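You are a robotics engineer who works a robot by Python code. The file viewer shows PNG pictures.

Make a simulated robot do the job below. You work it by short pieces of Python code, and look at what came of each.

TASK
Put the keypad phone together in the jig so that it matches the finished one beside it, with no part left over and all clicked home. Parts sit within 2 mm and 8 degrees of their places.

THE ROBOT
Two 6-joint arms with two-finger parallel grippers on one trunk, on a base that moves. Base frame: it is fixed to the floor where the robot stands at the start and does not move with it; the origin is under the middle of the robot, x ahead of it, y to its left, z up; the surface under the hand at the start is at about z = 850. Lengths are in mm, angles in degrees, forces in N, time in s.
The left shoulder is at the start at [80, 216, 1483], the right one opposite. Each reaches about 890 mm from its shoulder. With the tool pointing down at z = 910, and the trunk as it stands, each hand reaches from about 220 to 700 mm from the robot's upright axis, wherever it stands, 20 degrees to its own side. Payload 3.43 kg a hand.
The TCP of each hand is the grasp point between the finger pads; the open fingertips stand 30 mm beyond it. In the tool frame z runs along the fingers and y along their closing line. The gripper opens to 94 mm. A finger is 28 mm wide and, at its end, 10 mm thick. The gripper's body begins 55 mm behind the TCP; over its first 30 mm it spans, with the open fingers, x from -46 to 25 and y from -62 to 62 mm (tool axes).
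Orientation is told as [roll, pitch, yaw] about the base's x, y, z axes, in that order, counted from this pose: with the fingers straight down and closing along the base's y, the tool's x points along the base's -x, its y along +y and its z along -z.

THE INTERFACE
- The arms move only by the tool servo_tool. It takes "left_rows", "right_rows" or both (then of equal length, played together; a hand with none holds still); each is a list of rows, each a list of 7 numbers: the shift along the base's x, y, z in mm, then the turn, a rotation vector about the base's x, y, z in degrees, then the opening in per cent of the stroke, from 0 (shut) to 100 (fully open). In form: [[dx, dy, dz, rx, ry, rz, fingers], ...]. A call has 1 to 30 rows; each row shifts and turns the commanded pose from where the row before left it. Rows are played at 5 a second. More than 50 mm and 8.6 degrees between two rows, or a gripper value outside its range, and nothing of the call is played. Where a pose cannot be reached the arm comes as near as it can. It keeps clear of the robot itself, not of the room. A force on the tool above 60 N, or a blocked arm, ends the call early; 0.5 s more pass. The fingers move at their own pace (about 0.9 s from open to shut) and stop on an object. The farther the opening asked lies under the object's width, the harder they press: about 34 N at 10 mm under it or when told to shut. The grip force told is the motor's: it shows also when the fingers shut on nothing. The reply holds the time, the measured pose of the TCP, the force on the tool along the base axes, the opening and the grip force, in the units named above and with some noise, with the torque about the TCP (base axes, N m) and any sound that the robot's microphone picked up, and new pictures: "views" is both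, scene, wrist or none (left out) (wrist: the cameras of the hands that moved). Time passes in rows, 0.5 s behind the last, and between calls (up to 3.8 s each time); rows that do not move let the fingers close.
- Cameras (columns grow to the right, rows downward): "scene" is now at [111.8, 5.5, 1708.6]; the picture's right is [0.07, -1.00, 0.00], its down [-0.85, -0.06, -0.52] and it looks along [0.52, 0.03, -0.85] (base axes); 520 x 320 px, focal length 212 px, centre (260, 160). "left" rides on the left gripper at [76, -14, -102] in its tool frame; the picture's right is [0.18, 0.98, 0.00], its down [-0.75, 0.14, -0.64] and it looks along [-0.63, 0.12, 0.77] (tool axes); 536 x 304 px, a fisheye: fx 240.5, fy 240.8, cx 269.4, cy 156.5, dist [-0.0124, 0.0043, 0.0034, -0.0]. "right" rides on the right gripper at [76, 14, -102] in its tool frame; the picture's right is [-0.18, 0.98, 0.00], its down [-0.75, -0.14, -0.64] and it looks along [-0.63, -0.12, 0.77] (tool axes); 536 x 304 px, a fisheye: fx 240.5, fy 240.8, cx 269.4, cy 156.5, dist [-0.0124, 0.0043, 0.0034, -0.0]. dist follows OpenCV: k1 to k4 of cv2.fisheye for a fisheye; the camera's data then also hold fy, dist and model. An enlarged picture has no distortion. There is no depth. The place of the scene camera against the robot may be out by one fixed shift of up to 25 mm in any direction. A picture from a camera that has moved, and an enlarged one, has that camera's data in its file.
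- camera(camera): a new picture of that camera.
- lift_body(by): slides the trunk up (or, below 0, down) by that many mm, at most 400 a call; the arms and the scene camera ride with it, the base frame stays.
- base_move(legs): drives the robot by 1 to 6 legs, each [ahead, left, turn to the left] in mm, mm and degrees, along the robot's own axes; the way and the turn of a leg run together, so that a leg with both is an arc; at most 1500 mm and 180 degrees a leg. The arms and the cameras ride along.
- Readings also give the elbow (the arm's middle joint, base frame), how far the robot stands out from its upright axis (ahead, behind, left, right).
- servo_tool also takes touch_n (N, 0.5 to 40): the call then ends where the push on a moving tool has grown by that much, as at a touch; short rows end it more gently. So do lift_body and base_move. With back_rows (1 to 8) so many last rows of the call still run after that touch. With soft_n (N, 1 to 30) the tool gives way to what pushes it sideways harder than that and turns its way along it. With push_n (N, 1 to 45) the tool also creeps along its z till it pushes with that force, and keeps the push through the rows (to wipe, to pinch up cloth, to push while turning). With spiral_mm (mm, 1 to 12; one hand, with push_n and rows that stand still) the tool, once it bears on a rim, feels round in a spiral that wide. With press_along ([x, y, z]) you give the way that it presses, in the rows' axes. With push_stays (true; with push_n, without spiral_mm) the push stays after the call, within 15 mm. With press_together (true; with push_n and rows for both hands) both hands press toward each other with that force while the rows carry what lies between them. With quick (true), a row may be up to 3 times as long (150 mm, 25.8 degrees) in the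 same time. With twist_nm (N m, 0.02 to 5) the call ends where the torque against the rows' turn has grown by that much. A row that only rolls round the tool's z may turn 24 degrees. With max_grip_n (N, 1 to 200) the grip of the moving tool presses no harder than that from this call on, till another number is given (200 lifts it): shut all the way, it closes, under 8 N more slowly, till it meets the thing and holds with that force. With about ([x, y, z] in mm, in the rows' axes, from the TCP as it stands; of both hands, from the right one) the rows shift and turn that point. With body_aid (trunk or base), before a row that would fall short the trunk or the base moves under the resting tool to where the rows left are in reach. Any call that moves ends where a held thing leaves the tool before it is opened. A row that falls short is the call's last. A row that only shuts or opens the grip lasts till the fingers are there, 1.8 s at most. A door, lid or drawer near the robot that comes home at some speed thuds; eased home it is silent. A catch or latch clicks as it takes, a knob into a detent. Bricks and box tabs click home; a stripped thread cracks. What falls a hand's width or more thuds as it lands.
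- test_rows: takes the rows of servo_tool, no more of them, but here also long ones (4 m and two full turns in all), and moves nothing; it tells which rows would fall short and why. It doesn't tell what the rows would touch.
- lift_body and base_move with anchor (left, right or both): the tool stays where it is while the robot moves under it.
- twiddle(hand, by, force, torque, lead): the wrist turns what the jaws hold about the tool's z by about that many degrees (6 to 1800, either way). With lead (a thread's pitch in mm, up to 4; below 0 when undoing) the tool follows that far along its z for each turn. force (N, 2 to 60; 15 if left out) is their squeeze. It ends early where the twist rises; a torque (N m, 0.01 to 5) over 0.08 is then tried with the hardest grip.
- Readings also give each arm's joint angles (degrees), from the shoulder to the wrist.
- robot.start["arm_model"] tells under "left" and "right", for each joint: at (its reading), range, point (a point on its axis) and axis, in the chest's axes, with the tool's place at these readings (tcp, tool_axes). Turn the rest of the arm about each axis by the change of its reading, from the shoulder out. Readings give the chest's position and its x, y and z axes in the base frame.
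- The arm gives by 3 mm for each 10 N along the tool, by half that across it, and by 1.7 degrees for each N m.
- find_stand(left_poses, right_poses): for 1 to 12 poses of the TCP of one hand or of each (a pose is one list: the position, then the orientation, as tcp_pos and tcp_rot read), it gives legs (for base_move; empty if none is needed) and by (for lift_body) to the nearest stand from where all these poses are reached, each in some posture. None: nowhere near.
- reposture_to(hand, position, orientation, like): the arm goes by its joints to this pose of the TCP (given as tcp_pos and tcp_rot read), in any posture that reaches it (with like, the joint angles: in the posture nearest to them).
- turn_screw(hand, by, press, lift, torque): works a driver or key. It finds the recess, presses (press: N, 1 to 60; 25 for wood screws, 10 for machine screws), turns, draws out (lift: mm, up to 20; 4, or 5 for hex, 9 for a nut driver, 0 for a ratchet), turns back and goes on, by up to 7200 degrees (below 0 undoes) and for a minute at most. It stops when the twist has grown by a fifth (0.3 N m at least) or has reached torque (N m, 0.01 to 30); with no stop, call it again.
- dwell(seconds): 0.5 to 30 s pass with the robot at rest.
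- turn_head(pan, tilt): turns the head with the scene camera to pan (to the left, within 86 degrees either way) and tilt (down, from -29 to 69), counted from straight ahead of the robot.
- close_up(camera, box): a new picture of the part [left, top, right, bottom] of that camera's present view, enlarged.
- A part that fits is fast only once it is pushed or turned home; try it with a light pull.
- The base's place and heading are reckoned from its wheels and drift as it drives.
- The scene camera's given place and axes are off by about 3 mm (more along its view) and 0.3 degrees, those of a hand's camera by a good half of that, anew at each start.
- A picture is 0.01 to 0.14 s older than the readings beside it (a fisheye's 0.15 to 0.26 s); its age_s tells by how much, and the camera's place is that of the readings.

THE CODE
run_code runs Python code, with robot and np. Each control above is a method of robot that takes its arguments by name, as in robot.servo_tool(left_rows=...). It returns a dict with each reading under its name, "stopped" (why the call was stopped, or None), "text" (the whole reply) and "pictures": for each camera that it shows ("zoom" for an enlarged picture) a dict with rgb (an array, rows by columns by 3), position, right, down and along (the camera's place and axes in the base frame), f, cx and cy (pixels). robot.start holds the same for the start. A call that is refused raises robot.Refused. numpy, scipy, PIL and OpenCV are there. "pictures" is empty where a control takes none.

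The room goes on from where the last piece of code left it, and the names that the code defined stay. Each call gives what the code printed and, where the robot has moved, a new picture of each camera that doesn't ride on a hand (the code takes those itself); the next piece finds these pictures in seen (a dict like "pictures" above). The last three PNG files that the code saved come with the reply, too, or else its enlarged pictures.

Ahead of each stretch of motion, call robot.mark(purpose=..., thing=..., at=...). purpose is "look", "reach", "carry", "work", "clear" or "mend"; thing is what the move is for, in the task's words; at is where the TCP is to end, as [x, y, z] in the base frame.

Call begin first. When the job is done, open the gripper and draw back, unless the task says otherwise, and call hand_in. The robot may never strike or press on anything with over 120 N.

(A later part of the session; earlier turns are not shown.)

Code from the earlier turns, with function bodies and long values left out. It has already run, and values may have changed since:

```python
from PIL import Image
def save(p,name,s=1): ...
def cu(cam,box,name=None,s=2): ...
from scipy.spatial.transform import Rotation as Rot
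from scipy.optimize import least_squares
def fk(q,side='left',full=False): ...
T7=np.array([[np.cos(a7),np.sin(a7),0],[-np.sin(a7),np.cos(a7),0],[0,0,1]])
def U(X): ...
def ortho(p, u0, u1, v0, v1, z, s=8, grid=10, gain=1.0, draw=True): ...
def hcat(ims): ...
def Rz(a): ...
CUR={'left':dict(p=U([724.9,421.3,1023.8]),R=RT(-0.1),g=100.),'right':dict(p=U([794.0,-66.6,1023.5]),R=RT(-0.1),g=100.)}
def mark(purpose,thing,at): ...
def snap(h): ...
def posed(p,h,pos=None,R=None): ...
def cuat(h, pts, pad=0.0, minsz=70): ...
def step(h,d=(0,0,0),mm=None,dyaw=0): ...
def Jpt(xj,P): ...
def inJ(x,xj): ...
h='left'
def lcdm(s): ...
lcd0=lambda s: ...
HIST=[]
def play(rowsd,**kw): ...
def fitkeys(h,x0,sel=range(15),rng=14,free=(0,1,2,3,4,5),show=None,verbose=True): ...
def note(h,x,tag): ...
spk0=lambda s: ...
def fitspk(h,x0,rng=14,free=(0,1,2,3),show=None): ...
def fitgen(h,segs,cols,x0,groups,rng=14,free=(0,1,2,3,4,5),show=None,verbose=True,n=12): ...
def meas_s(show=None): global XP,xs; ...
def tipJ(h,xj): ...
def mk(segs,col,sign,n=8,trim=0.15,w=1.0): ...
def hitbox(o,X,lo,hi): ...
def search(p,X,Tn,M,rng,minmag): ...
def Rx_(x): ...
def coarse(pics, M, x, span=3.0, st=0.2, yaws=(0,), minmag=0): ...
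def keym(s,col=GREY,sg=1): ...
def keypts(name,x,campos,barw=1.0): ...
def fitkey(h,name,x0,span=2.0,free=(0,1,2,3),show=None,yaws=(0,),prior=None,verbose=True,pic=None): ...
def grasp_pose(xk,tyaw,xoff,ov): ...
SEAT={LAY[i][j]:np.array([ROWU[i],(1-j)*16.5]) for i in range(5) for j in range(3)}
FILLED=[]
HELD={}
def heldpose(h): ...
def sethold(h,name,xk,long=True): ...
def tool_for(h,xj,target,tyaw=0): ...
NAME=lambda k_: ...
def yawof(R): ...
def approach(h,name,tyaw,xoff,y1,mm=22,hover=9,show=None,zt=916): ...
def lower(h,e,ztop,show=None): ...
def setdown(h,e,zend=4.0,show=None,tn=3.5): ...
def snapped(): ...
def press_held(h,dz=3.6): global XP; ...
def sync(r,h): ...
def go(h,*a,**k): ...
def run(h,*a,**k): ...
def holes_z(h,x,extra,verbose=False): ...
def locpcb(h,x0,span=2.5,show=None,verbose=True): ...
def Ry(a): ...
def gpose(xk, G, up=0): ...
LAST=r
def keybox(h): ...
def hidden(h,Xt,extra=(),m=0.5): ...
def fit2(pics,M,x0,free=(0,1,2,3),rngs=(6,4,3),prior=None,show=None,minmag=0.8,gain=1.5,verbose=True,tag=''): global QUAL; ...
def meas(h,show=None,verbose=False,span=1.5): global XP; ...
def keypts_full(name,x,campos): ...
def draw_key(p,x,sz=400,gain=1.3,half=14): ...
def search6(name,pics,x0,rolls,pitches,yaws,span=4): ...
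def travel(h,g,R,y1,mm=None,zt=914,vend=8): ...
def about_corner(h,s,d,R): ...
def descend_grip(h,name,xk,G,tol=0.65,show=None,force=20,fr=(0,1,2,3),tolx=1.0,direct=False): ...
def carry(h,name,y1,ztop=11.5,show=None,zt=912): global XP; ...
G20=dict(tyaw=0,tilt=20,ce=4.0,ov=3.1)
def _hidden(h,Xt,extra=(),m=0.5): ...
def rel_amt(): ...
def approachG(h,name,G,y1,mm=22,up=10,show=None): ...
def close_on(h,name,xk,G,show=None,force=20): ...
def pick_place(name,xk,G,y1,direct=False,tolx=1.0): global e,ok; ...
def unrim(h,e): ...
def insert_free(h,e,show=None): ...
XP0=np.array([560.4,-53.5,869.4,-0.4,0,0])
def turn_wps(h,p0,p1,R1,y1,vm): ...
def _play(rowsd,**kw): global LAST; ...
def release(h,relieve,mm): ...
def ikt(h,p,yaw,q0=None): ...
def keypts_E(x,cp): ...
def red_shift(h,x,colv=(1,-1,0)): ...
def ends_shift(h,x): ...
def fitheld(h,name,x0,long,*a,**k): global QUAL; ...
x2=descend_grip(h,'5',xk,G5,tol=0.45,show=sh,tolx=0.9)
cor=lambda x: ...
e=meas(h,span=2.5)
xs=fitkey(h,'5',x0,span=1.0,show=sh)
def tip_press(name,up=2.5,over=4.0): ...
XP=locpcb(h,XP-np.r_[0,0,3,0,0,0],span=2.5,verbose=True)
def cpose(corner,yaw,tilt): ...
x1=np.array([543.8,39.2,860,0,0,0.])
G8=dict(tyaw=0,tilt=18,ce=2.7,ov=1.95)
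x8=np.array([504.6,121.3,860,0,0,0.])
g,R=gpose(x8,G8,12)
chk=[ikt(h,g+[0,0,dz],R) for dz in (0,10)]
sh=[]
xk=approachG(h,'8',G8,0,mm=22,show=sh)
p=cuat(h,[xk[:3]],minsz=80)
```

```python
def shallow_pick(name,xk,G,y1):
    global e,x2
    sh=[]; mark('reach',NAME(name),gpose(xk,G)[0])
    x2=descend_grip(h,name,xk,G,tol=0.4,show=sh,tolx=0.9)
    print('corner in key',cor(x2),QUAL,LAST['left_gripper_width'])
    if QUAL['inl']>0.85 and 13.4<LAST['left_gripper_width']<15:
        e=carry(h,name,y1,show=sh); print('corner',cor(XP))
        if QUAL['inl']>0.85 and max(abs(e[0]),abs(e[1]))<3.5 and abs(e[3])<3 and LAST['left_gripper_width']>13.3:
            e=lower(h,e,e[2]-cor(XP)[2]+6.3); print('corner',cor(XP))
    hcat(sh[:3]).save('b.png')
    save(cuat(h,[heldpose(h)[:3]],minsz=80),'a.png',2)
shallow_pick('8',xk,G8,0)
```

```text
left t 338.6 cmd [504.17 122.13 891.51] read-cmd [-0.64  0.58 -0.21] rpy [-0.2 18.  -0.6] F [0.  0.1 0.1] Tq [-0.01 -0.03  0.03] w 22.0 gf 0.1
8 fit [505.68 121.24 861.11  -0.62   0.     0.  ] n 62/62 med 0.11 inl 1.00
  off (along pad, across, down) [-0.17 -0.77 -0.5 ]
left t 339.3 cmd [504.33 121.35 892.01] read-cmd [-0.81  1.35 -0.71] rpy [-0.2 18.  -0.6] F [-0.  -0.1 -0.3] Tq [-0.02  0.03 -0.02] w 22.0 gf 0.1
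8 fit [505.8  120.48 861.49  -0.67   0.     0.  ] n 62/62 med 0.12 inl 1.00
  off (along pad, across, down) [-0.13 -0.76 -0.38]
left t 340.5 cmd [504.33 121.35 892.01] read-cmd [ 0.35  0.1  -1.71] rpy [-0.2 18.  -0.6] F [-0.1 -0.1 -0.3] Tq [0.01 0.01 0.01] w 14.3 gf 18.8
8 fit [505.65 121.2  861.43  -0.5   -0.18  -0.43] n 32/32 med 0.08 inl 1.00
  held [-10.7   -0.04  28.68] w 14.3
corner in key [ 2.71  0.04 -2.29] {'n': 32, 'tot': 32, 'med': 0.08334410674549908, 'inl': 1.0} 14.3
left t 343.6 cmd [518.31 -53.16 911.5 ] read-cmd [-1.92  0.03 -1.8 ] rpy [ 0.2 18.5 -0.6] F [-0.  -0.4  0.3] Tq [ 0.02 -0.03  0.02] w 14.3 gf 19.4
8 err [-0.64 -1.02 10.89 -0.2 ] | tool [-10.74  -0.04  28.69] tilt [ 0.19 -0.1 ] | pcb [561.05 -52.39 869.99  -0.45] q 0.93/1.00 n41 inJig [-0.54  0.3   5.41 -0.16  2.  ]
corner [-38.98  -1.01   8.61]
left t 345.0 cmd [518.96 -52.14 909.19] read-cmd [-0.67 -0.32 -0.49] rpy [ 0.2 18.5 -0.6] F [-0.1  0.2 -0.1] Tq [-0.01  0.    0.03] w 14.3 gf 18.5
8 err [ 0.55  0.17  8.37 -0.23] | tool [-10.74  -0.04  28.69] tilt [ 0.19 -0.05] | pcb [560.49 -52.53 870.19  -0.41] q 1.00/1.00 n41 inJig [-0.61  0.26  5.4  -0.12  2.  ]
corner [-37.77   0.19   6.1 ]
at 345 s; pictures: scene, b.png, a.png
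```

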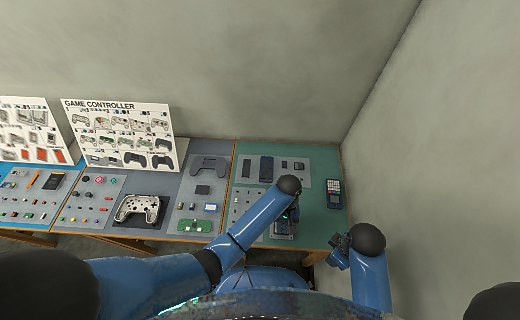

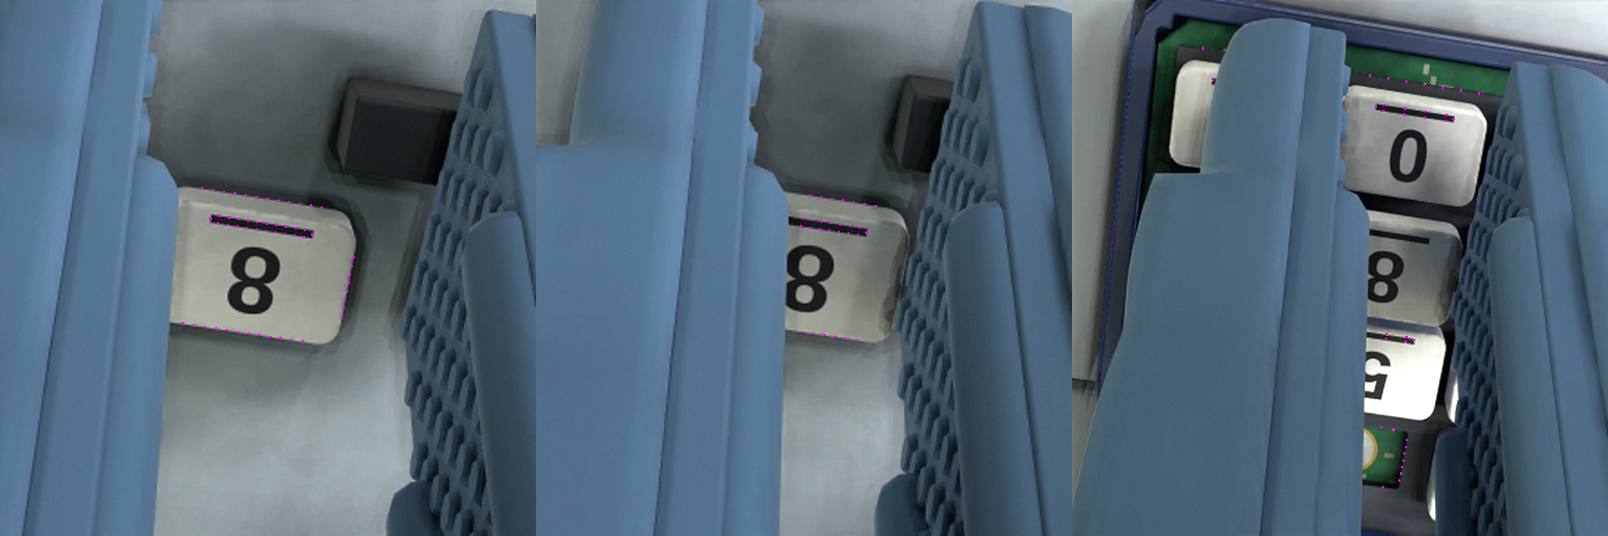

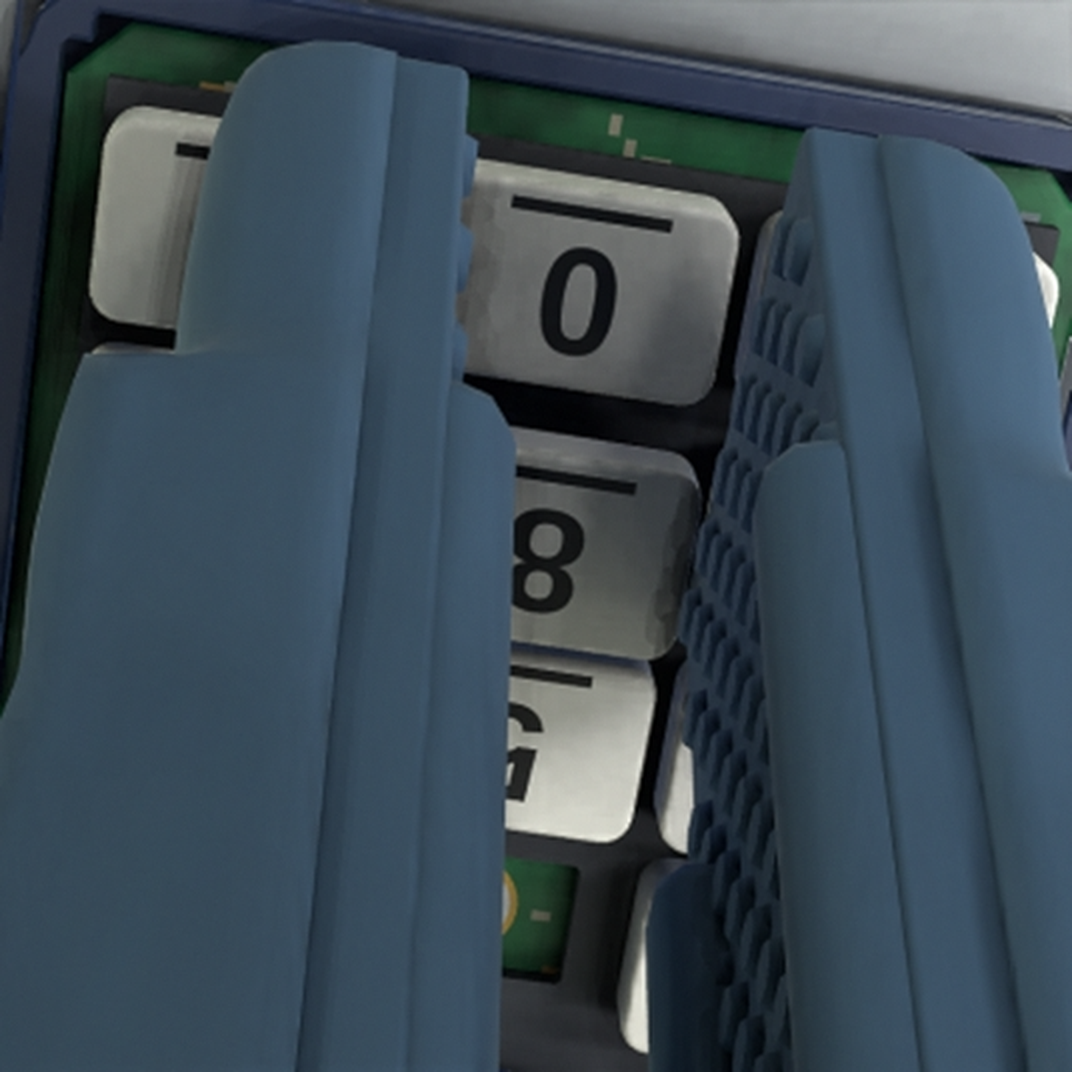

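```python
def to_touch(e):
    dz=cor(XP)[2]-4.85+0.7; n=max(2,int(np.ceil(dz/0.5)))
    run(h,[step(h,(-e[0]*0.85,-e[1]*0.85,-0.1))]+[step(h,(0,0,-dz/n)) for _ in range(n)]+[step(h),step(h)],touch_n=2.5)
    e=meas(h,span=2.5); print('corner',cor(XP),U(LAST['left_force']))
    save(cuat(h,[heldpose(h)[:3]],minsz=80),'a.png',2); return e
e=to_touch(e)
```

```text
left t 346.5 cmd [518.49 -52.29 907.13] read-cmd [-0.15 -1.39 -0.73] rpy [ 0.2 18.5 -0.6] F [-0.3 -0.4  0.6] Tq [-0.02 -0.02  0.02] w 14.3 gf 19.1
8 err [ 0.72  0.02  7.28 -0.23] | tool [-10.74  -0.04  28.7 ] tilt [ 0.19 -0.08] | pcb [559.85 -52.53 869.23  -0.41] q 1.00/1.00 n41 inJig [-0.58  0.25  5.4  -0.13  2.  ]
corner [-37.61   0.04   5.01] [-0.35 -0.36  0.6 ]
at 347 s; pictures: scene, a.png
```

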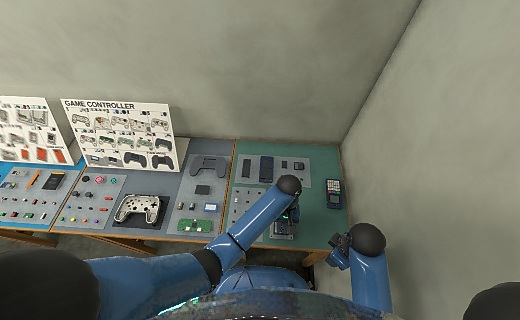

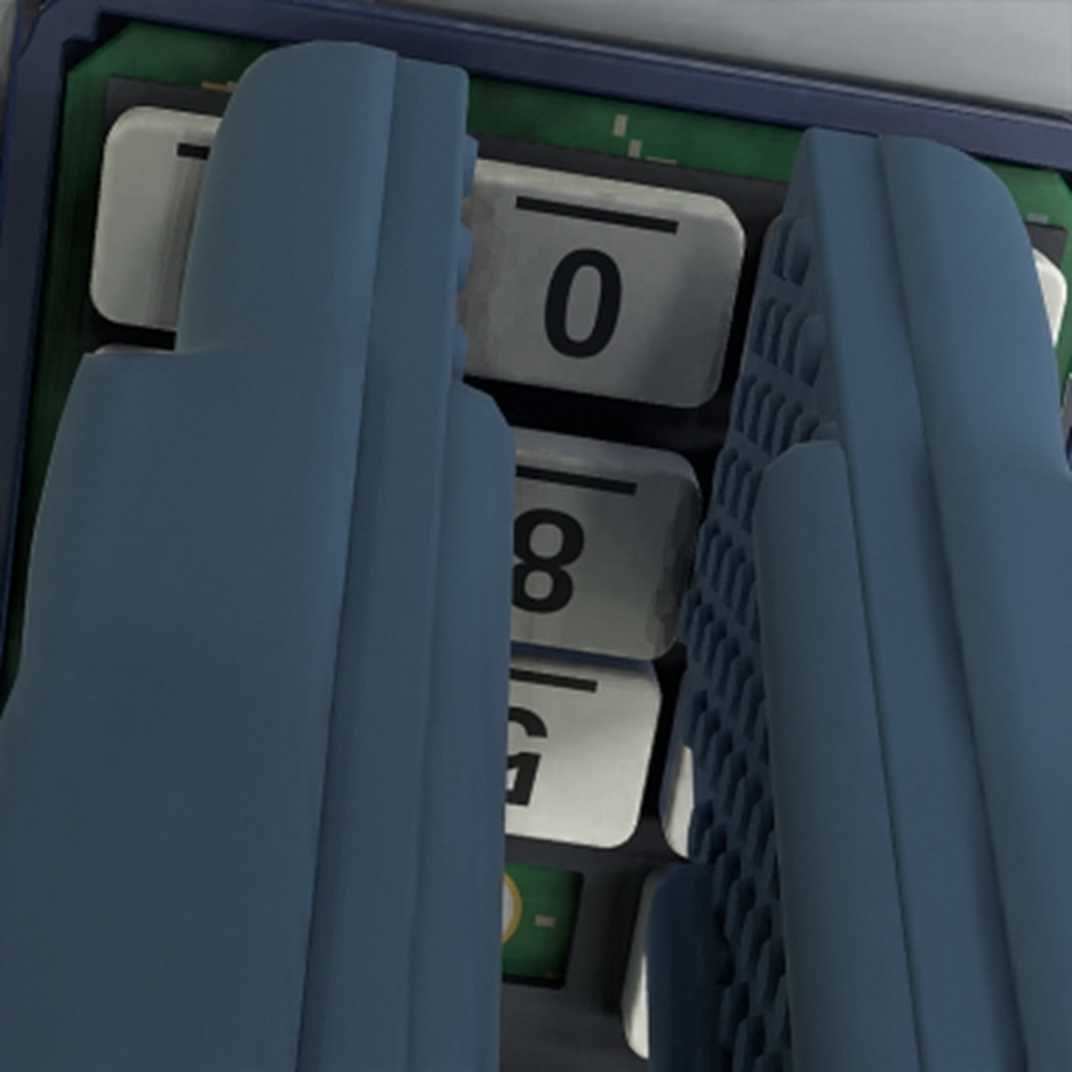

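```python
run(h,[step(h,(-0.7,0,0)),step(h),step(h)])
e=meas(h,span=2); print('corner',cor(XP),U(LAST['left_force']))
save(cuat(h,[heldpose(h)[:3]],minsz=80),'a.png',2)
```

```text
left t 347.2 cmd [517.79 -52.29 907.13] read-cmd [ 0.55 -1.39 -0.73] rpy [ 0.2 18.5 -0.6] F [-0.3 -0.5  0.8] Tq [-0.01  0.02  0.  ] w 14.3 gf 19.3
8 err [ 0.72  0.03  7.27 -0.24] | tool [-10.74  -0.04  28.7 ] tilt [ 0.19 -0.06] | pcb [559.16 -52.52 869.24  -0.4 ] q 1.00/1.00 n40 inJig [-0.58  0.25  5.4  -0.12  2.  ]
corner [-37.61   0.04   5.  ] [-0.26 -0.47  0.8 ]
at 347 s; pictures: scene, a.png
```

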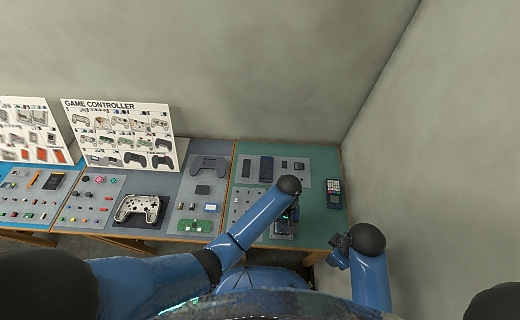

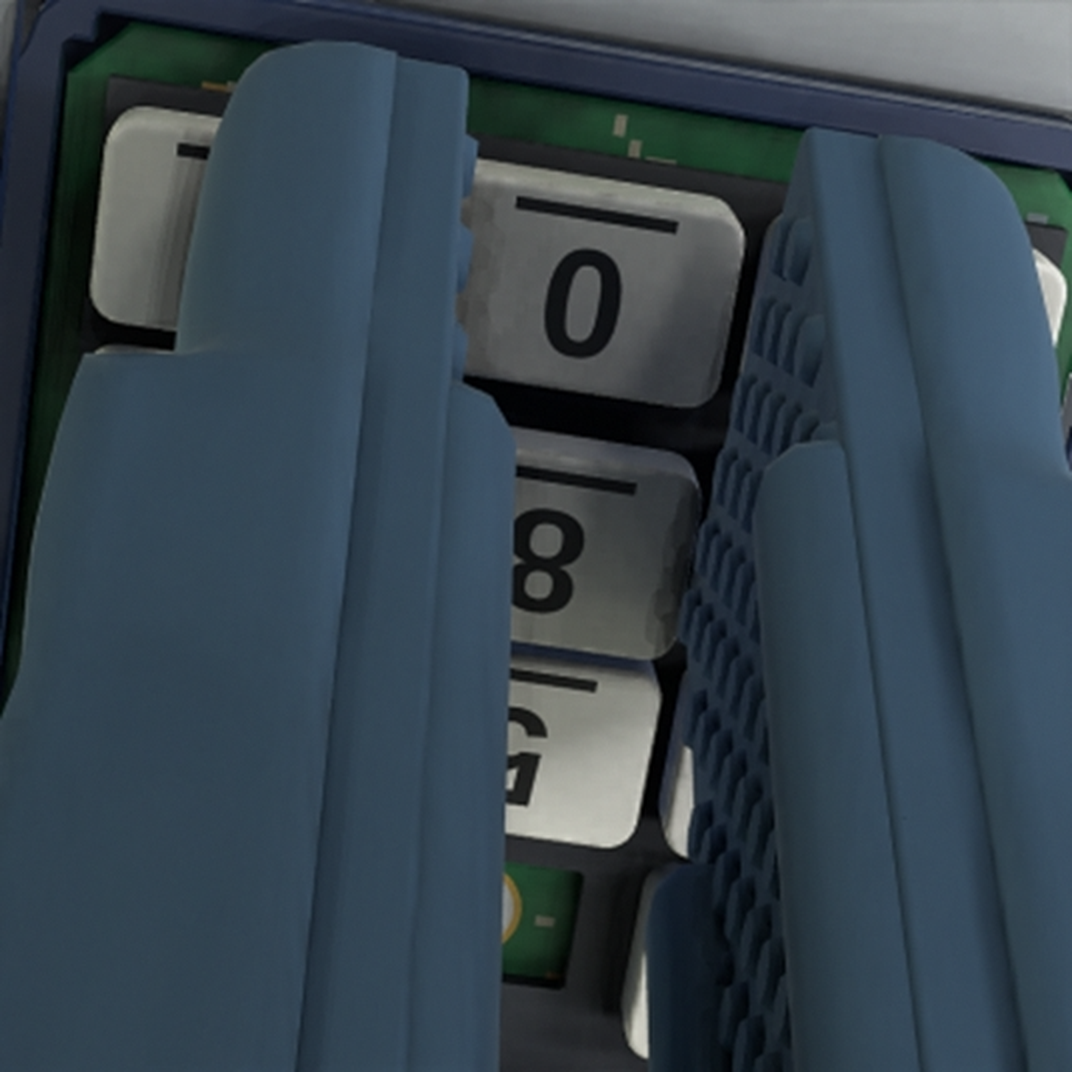

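```python
run(h,[step(h,(-0.8,0,0.15)),step(h),step(h)])
e=meas(h,span=2); print('corner',cor(XP),U(LAST['left_force']))
```

```text
left t 347.9 cmd [516.99 -52.29 907.28] read-cmd [ 1.59 -0.31 -0.28] rpy [ 0.  18.4 -0.6] F [0.3 0.7 3.5] Tq [ 0.01 -0.01  0.  ] w 14.3 gf 19.4
8 err [ 0.14  0.49  7.16 -0.22] | tool [-10.74  -0.04  28.7 ] tilt [ 0.   -0.17] | pcb [558.99 -53.09 869.51  -0.36] q 1.00/1.00 n40 inJig [-0.59  0.31  5.4  -0.16  2.  ]
corner [-38.2    0.52   4.89] [0.28 0.67 3.5 ]
at 348 s; pictures: scene, 908_zoom.png, 909_zoom.png, 910_zoom.png
```

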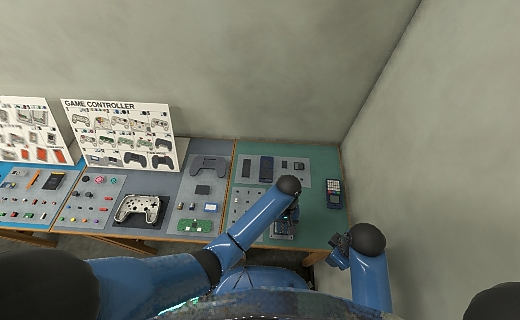

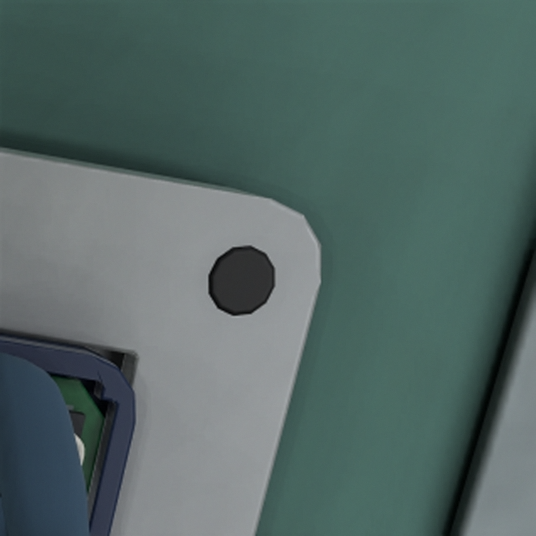

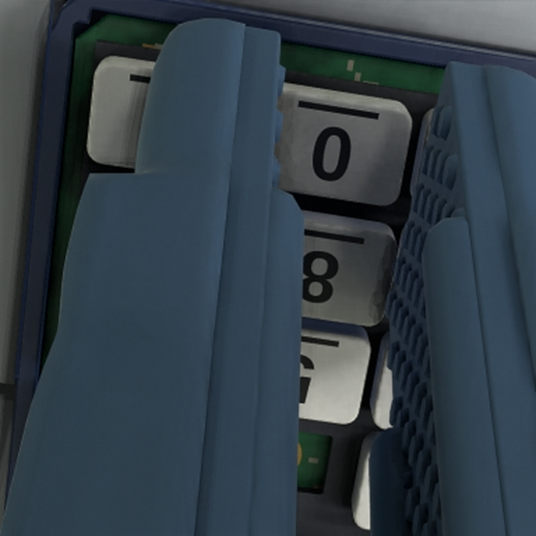

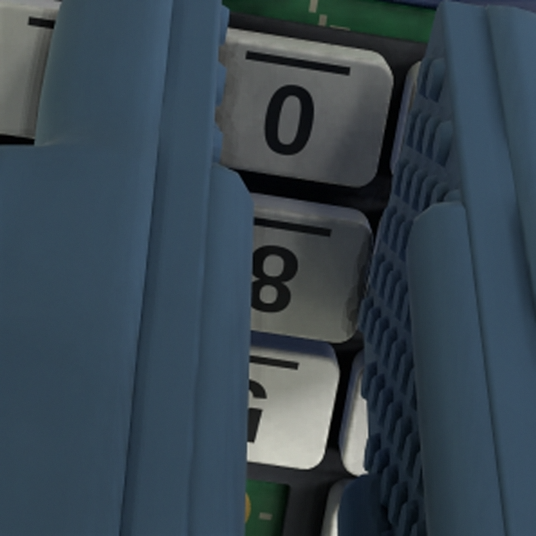

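```python
run(h,[step(h,(0,-0.45,0.55)),step(h),step(h)])
e=meas(h,span=2); print('corner',cor(XP),U(LAST['left_force']))
save(cuat(h,[heldpose(h)[:3]],minsz=80),'a.png',2)
```

```text
left t 348.6 cmd [516.99 -52.74 907.83] read-cmd [ 1.69  0.12 -0.73] rpy [ 0.1 18.5 -0.5] F [-0.5 -0.3  1.7] Tq [-0.02  0.03  0.  ] w 14.3 gf 19.2
8 err [ 0.14  0.53  7.14 -0.24] | tool [-10.74  -0.04  28.7 ] tilt [ 0.1  -0.06] | pcb [558.93 -53.45 870.07  -0.27] q 1.00/1.00 n40 inJig [-0.6   0.33  5.4  -0.11  2.  ]
corner [-38.19   0.55   4.87] [-0.55 -0.34  1.7 ]
at 349 s; pictures: scene, a.png
```

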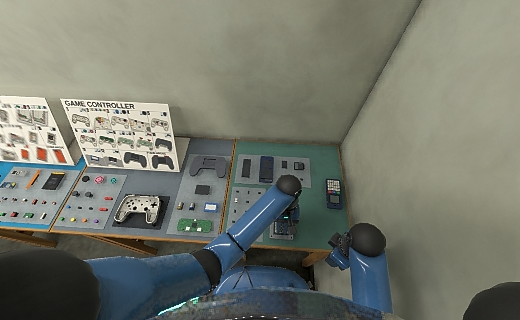

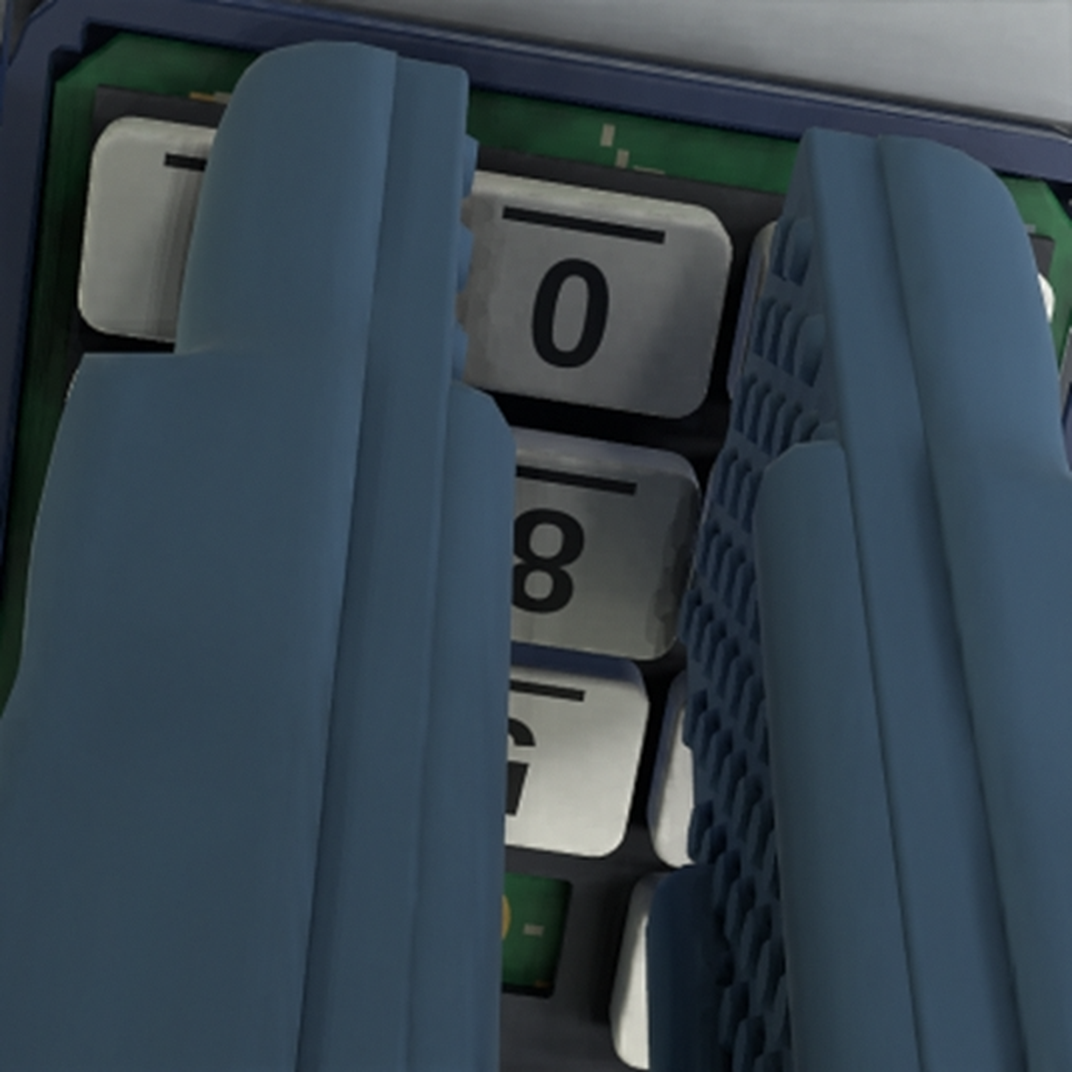

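```python
run(h,[step(h,(0,-0.5,0.35)),step(h),step(h)])
e=meas(h,span=2); print('corner',cor(XP),U(LAST['left_force']))
save(cuat(h,[heldpose(h)[:3]],minsz=80),'a.png',1)
```

```text
left t 349.3 cmd [516.99 -53.24 908.18] read-cmd [ 0.73  0.24 -0.88] rpy [ 0.2 18.4 -0.6] F [-0.4  1.2  0.4] Tq [ 0.01 -0.    0.  ] w 14.3 gf 19.1
8 err [-0.69 -0.48  7.29 -0.25] | tool [-10.74  -0.04  28.69] tilt [ 0.19 -0.24] | pcb [559.84 -52.97 870.27  -0.39] q 0.98/1.00 n42 inJig [-0.6   0.34  5.4  -0.09  2.  ]
corner [-39.03  -0.46   5.02] [-0.36  1.15  0.4 ]
at 349 s; pictures: scene, a.png
```

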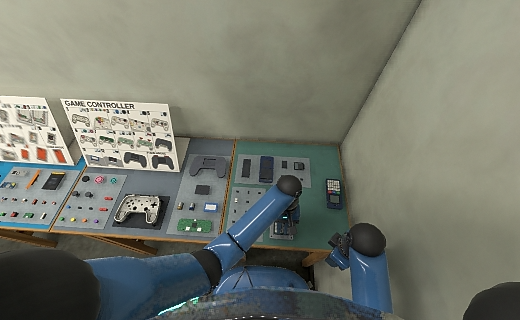

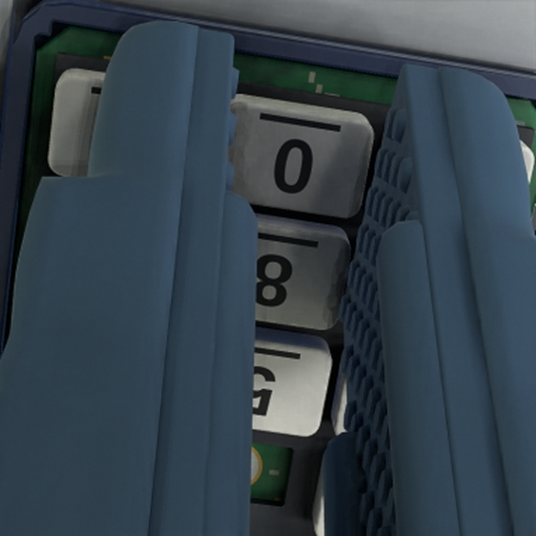

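```python
for hh in HIST[-7:]: print(hh['q'],U(hh['pos']).round(2),hh['rot'])
m=robot.start['arm_model']['left']; print({k:v for k,v in m.items()})
```

```text
[-41.6, 7.8, 0.0, 87.4, 12.6, -109.0, 43.8] [516.39 -53.13 909.7 ] [0.2, 18.5, 6.5]
[-41.4, 7.9, 0.0, 86.9, 12.5, -108.7, 43.4] [518.29 -52.46 908.7 ] [0.2, 18.5, 6.5]
[-41.4, 7.9, 0.0, 86.7, 12.5, -108.5, 43.4] [518.34 -53.68 906.4 ] [0.2, 18.5, 6.5]
[-41.4, 7.9, 0.0, 86.7, 12.5, -108.5, 43.4] [518.34 -53.68 906.4 ] [0.2, 18.5, 6.5]
[-41.4, 7.7, 0.0, 86.9, 12.5, -108.4, 43.4] [518.58 -52.6  907.  ] [0.0, 18.4, 6.5]
[-41.4, 7.8, 0.0, 86.9, 12.5, -108.5, 43.4] [518.67 -52.61 907.1 ] [0.1, 18.5, 6.6]
[-41.6, 7.8, 0.0, 86.9, 12.5, -108.5, 43.6] [517.72 -53.   907.3 ] [0.2, 18.4, 6.5]
{'at': [13.07, 27.83, 0.0, 86.81, 0.0, -114.64, -13.07], 'range': [[-107.0, 107.0], [-66.0, 124.0], [0.0, 0.0], [2.0, 147.0], [-164.0, 164.0], [-115.0, 115.0], [-172.0, 172.0]], 'point': [[79.6, 215.6, 102.1], [79.6, 215.6, 0.2], [129.1, 227.1, -95.9], [276.4, 261.3, -302.9], [381.4, 285.6, -294.2], [572.6, 330.0, -204.1], [572.6, 330.0, -274.1]], 'axis': [[-0.0003, 0.0, 1.0], [0.2261, -0.9741, 0.0], [0.0, 0.0, 0.0], [0.2261, -0.9741, 0.0], [-0.8853, -0.2055, -0.4172], [0.2262, -0.9741, 0.0], [-0.0002, -0.0001, 1.0]], 'slides': [False, False, False, False, False, False, False], 'tcp': [572.6, 330.0, -409.1], 'tool_axes': [[-1.0, 0.0, -0.0002], [0.0, 1.0, 0.0001], [0.0002, 0.0001, -1.0]]}
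at 349 s; pictures: none, as the robot has not moved
```

```python
Rc_=Rz(7.0)
def wrist_row(h,duv,pt):
    q=np.array(LAST[h+'_joint angles'],float); T0,A0=fk(q,h)
    def f(d):
        qq=q.copy(); qq[4:]+=d; T1,A1=fk(qq,h)
        dp=T7@Rc_@((T1+A1@pt)-(T0+A0@pt)); rv=np.degrees(Rot.from_matrix(A1@A0.T).as_rotvec())
        return np.r_[dp[:2]-duv,rv[2]]
    d=least_squares(f,np.zeros(3)).x; qq=q.copy(); qq[4:]+=d; T1,A1=fk(qq,h)
    dp=Rc_@(T1-T0); rv=Rc_@np.degrees(Rot.from_matrix(A1@A0.T).as_rotvec()); print('dq',d,'dTCP',T7@dp,'rv',rv)
    c=CUR[h]; c['p']=c['p']+T7@dp
    return [float(x) for x in np.r_[dp,rv,c['g']]]
run(h,[wrist_row(h,-e[:2],HELD[h]['t']),step(h),step(h)])
e=meas(h,span=2); print('corner',cor(XP),U(LAST['left_force']),LAST['left_joint angles'])
save(cuat(h,[heldpose(h)[:3]],minsz=80),'a.png',1)
```

```text
dq [-0.22  0.05 -0.03] dTCP [ 0.59  0.41 -0.19] rv [ 0.14 -0.16 -0.  ]
left t 350.0 cmd [517.58 -52.82 907.99] read-cmd [ 0.9  -0.57 -0.19] rpy [ 0.3 18.6 -0.6] F [-0.1  0.1 -0.1] Tq [-0.02 -0.01  0.  ] w 14.3 gf 19.1
8 err [ 0.17 -0.56  7.25 -0.23] | tool [-10.74  -0.04  28.7 ] tilt [0.29 0.03] | pcb [559.44 -52.44 870.11  -0.44] q 1.00/1.00 n42 inJig [-0.56  0.24  5.4  -0.14  2.  ]
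corner [-38.16  -0.55   4.98] [-0.09  0.11 -0.1 ] [-41.5, 7.9, 0.0, 86.7, 12.5, -108.5, 43.5]
at 350 s; pictures: scene, a.png
```

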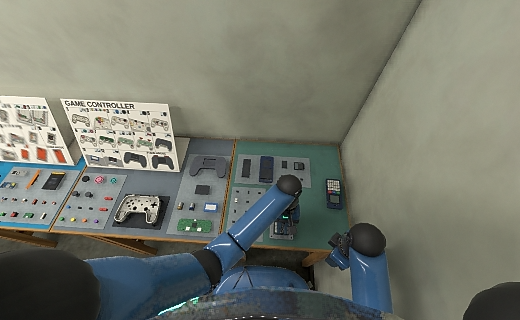

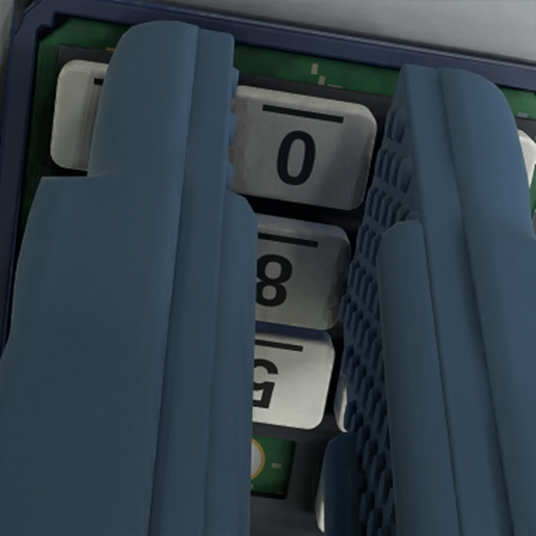

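```python
def drop(name):
    global XP,xs
    mark('carry',NAME(name),CUR[h]['p'])
    run(h,[step(h,mm=19),step(h),step(h)])
    del HELD[h]; sh=[]
    FILLED.append(name); XP=locpcb(h,XP,span=1.0,verbose=False)
    x0=np.r_[Jpt(XP,[*SEAT[name],5.6]),XP[3],0,0]
    xs=fitkey(h,name,x0,span=1.0,show=sh); print('in phone',inJ(xs,XP)-np.r_[SEAT[name],0,0])
    x6=fitkey(h,name,xs,span=0,free=(0,1,2,3,4,5)); print('in phone',inJ(x6,XP)-np.r_[SEAT[name],0,0],x6[4:])
    hcat(sh).save('b.png'); save(cuat(h,[xs[:3]],minsz=80),'a.png',2)
drop('8')
```

```text
left t 351.3 cmd [517.58 -52.82 907.99] read-cmd [ 0.71 -0.45 -1.39] rpy [ 0.1 18.5 -0.6] F [ 1.2 -1.3  0.1] Tq [-0.   -0.03 -0.01] w 19.0 gf 0.1
8 fit [518.02 -52.72 875.6   -0.83   0.     0.  ] n 59/59 med 0.11 inl 1.00
in phone [-0.4   0.12  5.58 -0.42]
8 fit [518.02 -52.72 875.6   -0.79  -0.22  -0.6 ] n 60/60 med 0.08 inl 1.00
in phone [-0.4   0.13  5.58 -0.38] [-0.22 -0.6 ]
at 351 s; pictures: scene, b.png, a.png
```

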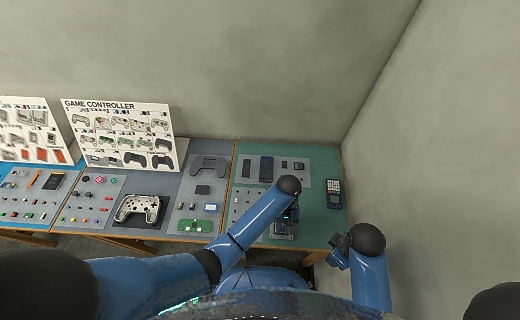

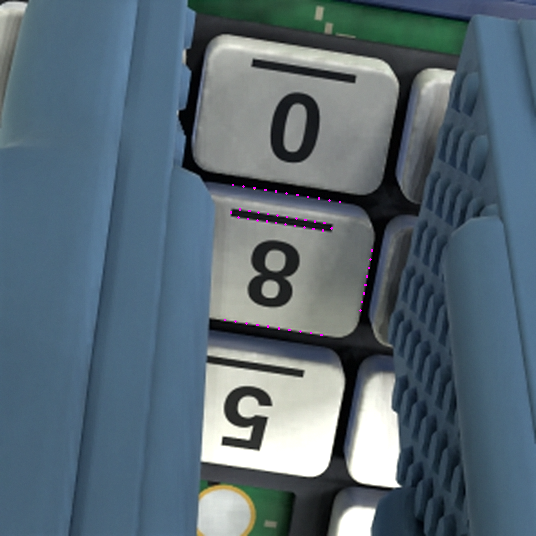

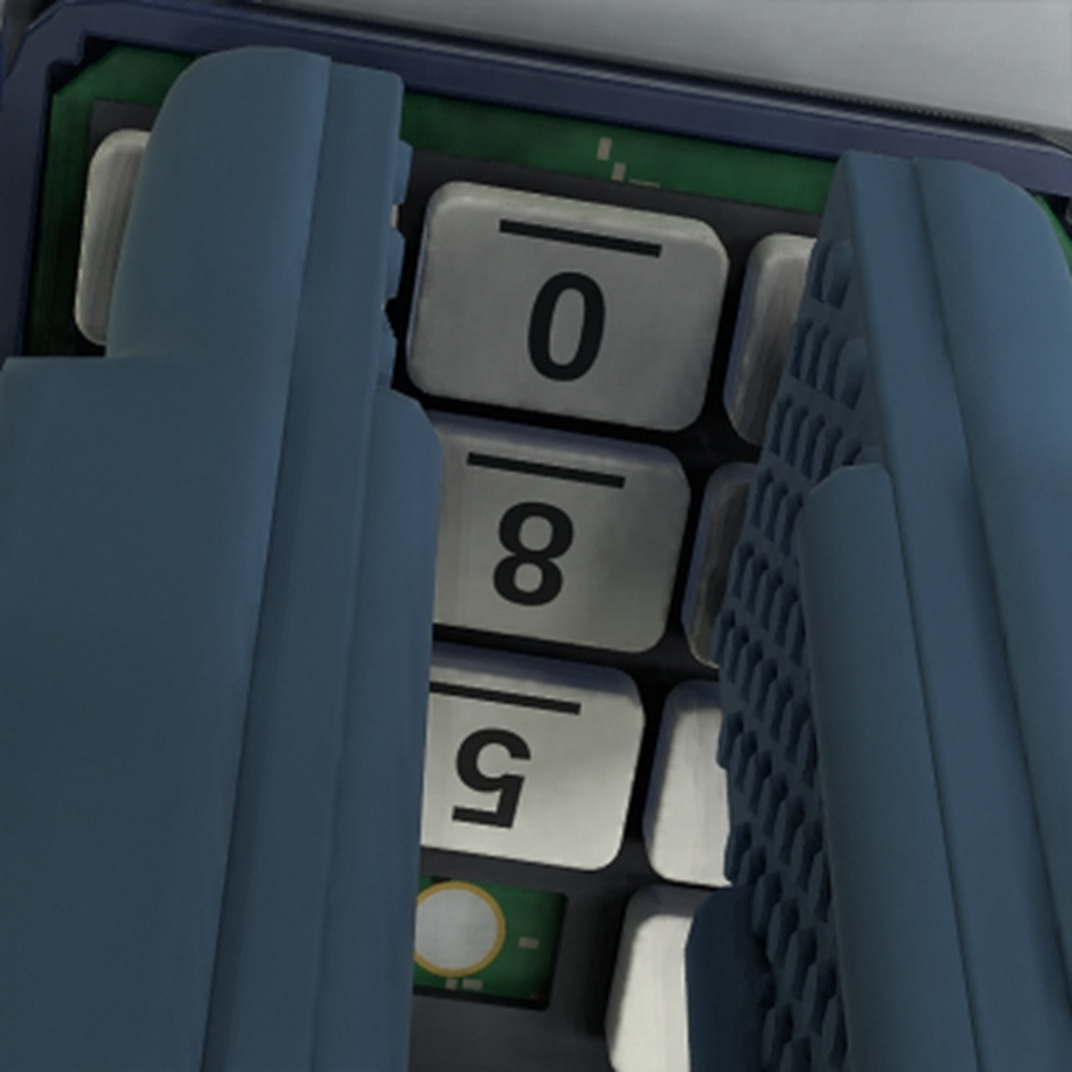

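```python
ok=tip_press('8',over=5.3); print(ok,U(LAST['left_force']))
if not ok and U(LAST['left_force'])[2]<16:
    run(h,[step(h,(0.3,0,-1.0)),step(h,(0.3,0,-1.0)),step(h),step(h)]); ok=snapped(); print(ok,U(LAST['left_force']))
XP=locpcb(h,XP-np.r_[0,0,4,0,0,0],span=2.5,verbose=True); print(cor(XP))
save(cuat(h,[Jpt(XP,[-41,0,4.6])],minsz=90),'a.png',1)
```

```text
left t 352.7 cmd [514.96 -52.88 910.49] read-cmd [ 0.65 -0.86 -1.69] rpy [ 0.1 18.5 -0.6] F [-0.4 -0.3 -0.4] Tq [0.01 0.01 0.  ] w 0.2 gf 26.1
left t 354.1 cmd [514.96 -52.88 902.66] read-cmd [1.12 0.49 3.84] rpy [ 0.1 18.4 -0.6] F [-2.   3.1 14.2] Tq [ 0.09 -0.01  0.02] w 0.2 gf 26.6
  >> None ['heard: snap']
True [-2.04  3.08 14.2 ]
pnp [560.33 -53.41 860.23  -0.24  -0.     0.  ] res mm [ 0.  0. -0.  0.]
pcb fit [560.17 -53.28 865.63  -0.28  -0.     0.01] n 49/50 med 0.19 inl 1.00
[-41.4    0.21   4.14]
at 354 s; pictures: scene, a.png
```

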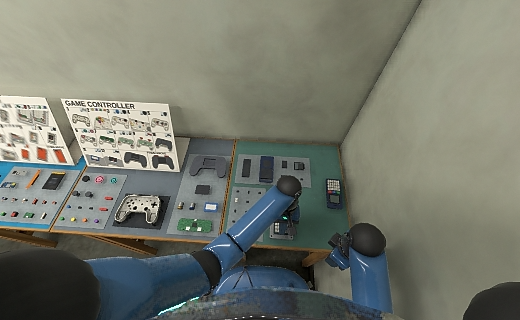

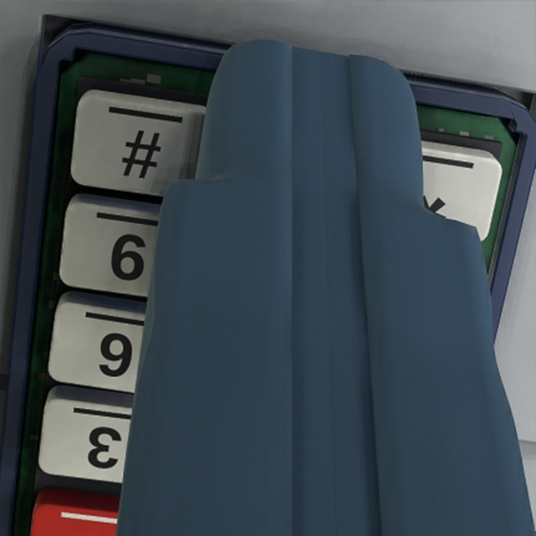

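```python
CUR[h]['p']=CUR[h]['p']-np.r_[(XP[:2]-XP0[:2])*0.8,0]
G2_=dict(tyaw=0,tilt=20,ce=2.3,ov=1.8)
x2_=np.array([619.3,131.6,867.5,90,0,0.]); g,R=gpose(x2_,G2_,12)
chk=[ikt(h,g+[0,0,dz],R) for dz in (0,8)]; print(chk)
assert max(c_[1] for c_ in chk)<0.3
mark('reach',NAME('2'),gpose(x2_,G2_)[0])
travel(h,g,R,90,22,zt=918)
sh=[]; xk=fitkey(h,'2',x2_,span=5,yaws=(-4,0,4),show=sh); print(QUAL)
x6=fitkey(h,'2',xk,span=0,free=(0,1,2,3,4,5))
pf=posed(snap(h),h); hcat([sh[0]]).save('a.png'); save(pf,'b.png',2)
```

```text
[(array([ -2.,  -3.,   0.,  99.,  20., -95.,  94.]), 0.0), (array([ -2.,  -3.,   0., 101.,  20., -97.,  95.]), 0.0)]
left t 358.2 cmd [619.3  131.   910.68] read-cmd [-0.82 -1.25 -1.68] rpy [ 0.3 20.  90.2] F [-0.3  0.2  0.4] Tq [-0.01  0.01 -0.01] w 22.0 gf 0.0
2 fit [619.32 131.64 869.74  89.65   0.     0.  ] n 62/62 med 0.12 inl 1.00
{'n': 62, 'tot': 62, 'med': 0.11715498848966849, 'inl': 1.0}
2 fit [619.33 131.62 869.81  89.52  -0.6   -0.42] n 62/62 med 0.10 inl 1.00
at 358 s; pictures: scene, a.png, b.png
```

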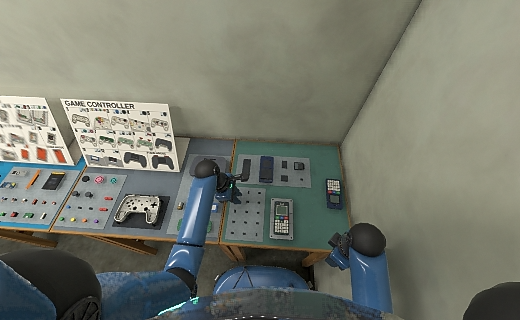

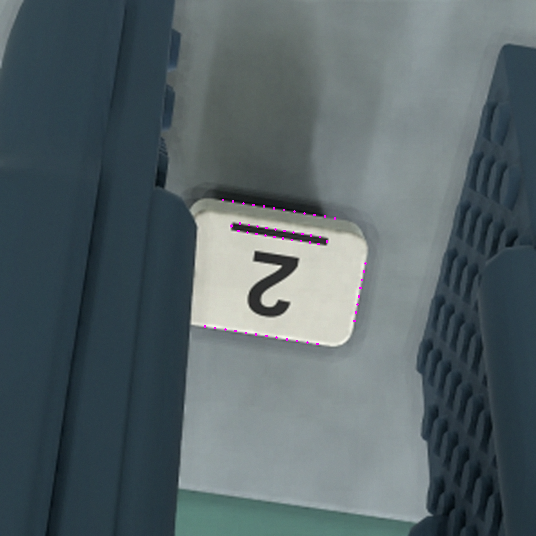

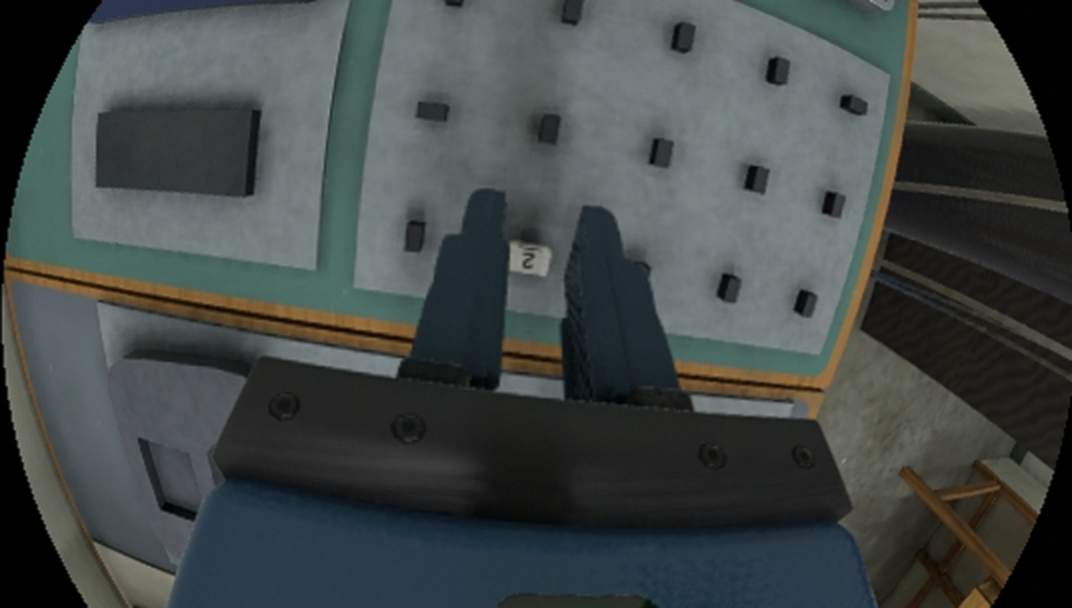

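```python
SC1=cu('scene',[235,145,321,197]); SC2=cu('scene',[256,192,308,244]); SC3=cu('scene',[312,170,356,214])
hcat([Image.fromarray(x_['rgb']) for x_ in (SC1,SC2,SC3)]).save('c.png')
shallow_pick('2',xk,dict(G2_,ov=2.05),0)
```

```text
left t 360.1 cmd [619.32 131.05 900.66] read-cmd [-0.79 -0.9  -1.96] rpy [ 0.  19.8 89.7] F [ 0.1  0.2 -0.3] Tq [ 0.03 -0.    0.01] w 22.0 gf 0.0
2 fit [620.1  131.19 869.7   89.63   0.     0.  ] n 62/62 med 0.17 inl 1.00
  off (along pad, across, down) [ 0.56 -0.78  0.04]
left t 361.5 cmd [619.32 131.05 900.66] read-cmd [-0.59 -0.93 -2.06] rpy [ 0.  19.8 89.7] F [-0.5 -0.2 -0.8] Tq [-0.01 -0.01 -0.02] w 13.9 gf 19.6
2 fit [619.34 131.25 869.75  89.67  -0.01  -0.44] n 30/30 med 0.10 inl 1.00
  held [-10.66  -0.02  29.02] w 13.9
corner in key [ 2.8   0.03 -2.07] {'n': 30, 'tot': 30, 'med': 0.09996642277847845, 'inl': 1.0} 13.9
left t 365.8 cmd [543.44 -53.36 911.82] read-cmd [ 0.58 -0.39 -1.92] rpy [-0.  20.2 -0.5] F [-0.2  0.2 -0.1] Tq [-0.02 -0.05  0.  ] w 13.9 gf 19.9
2 err [-0.09 -0.25  9.73 -0.25] | tool [-10.65  -0.02  29.  ] tilt [-0.  -0.2] | pcb [560.54 -53.22 871.2   -0.28] q 1.00/1.00 n130 inJig [-0.08  0.22  5.41  0.06  2.  ]
corner [-14.31  -0.23   7.63]
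left t 366.5 cmd [543.53 -53.11 910.49] read-cmd [-0.39  0.37 -2.79] rpy [-0.  20.2 -0.5] F [ 0.6  0.  -0.4] Tq [0.01 0.03 0.02] w 13.9 gf 20.1
2 err [ 0.   -0.29  8.49 -0.24] | tool [-10.65  -0.02  29.  ] tilt [-0.  -0.2] | pcb [560.53 -52.94 871.1   -0.29] q 0.99/1.00 n130 inJig [-0.07  0.23  5.41  0.05  2.  ]
corner [-14.22  -0.27   6.39]
at 367 s; pictures: scene, c.png, b.png, a.png
```

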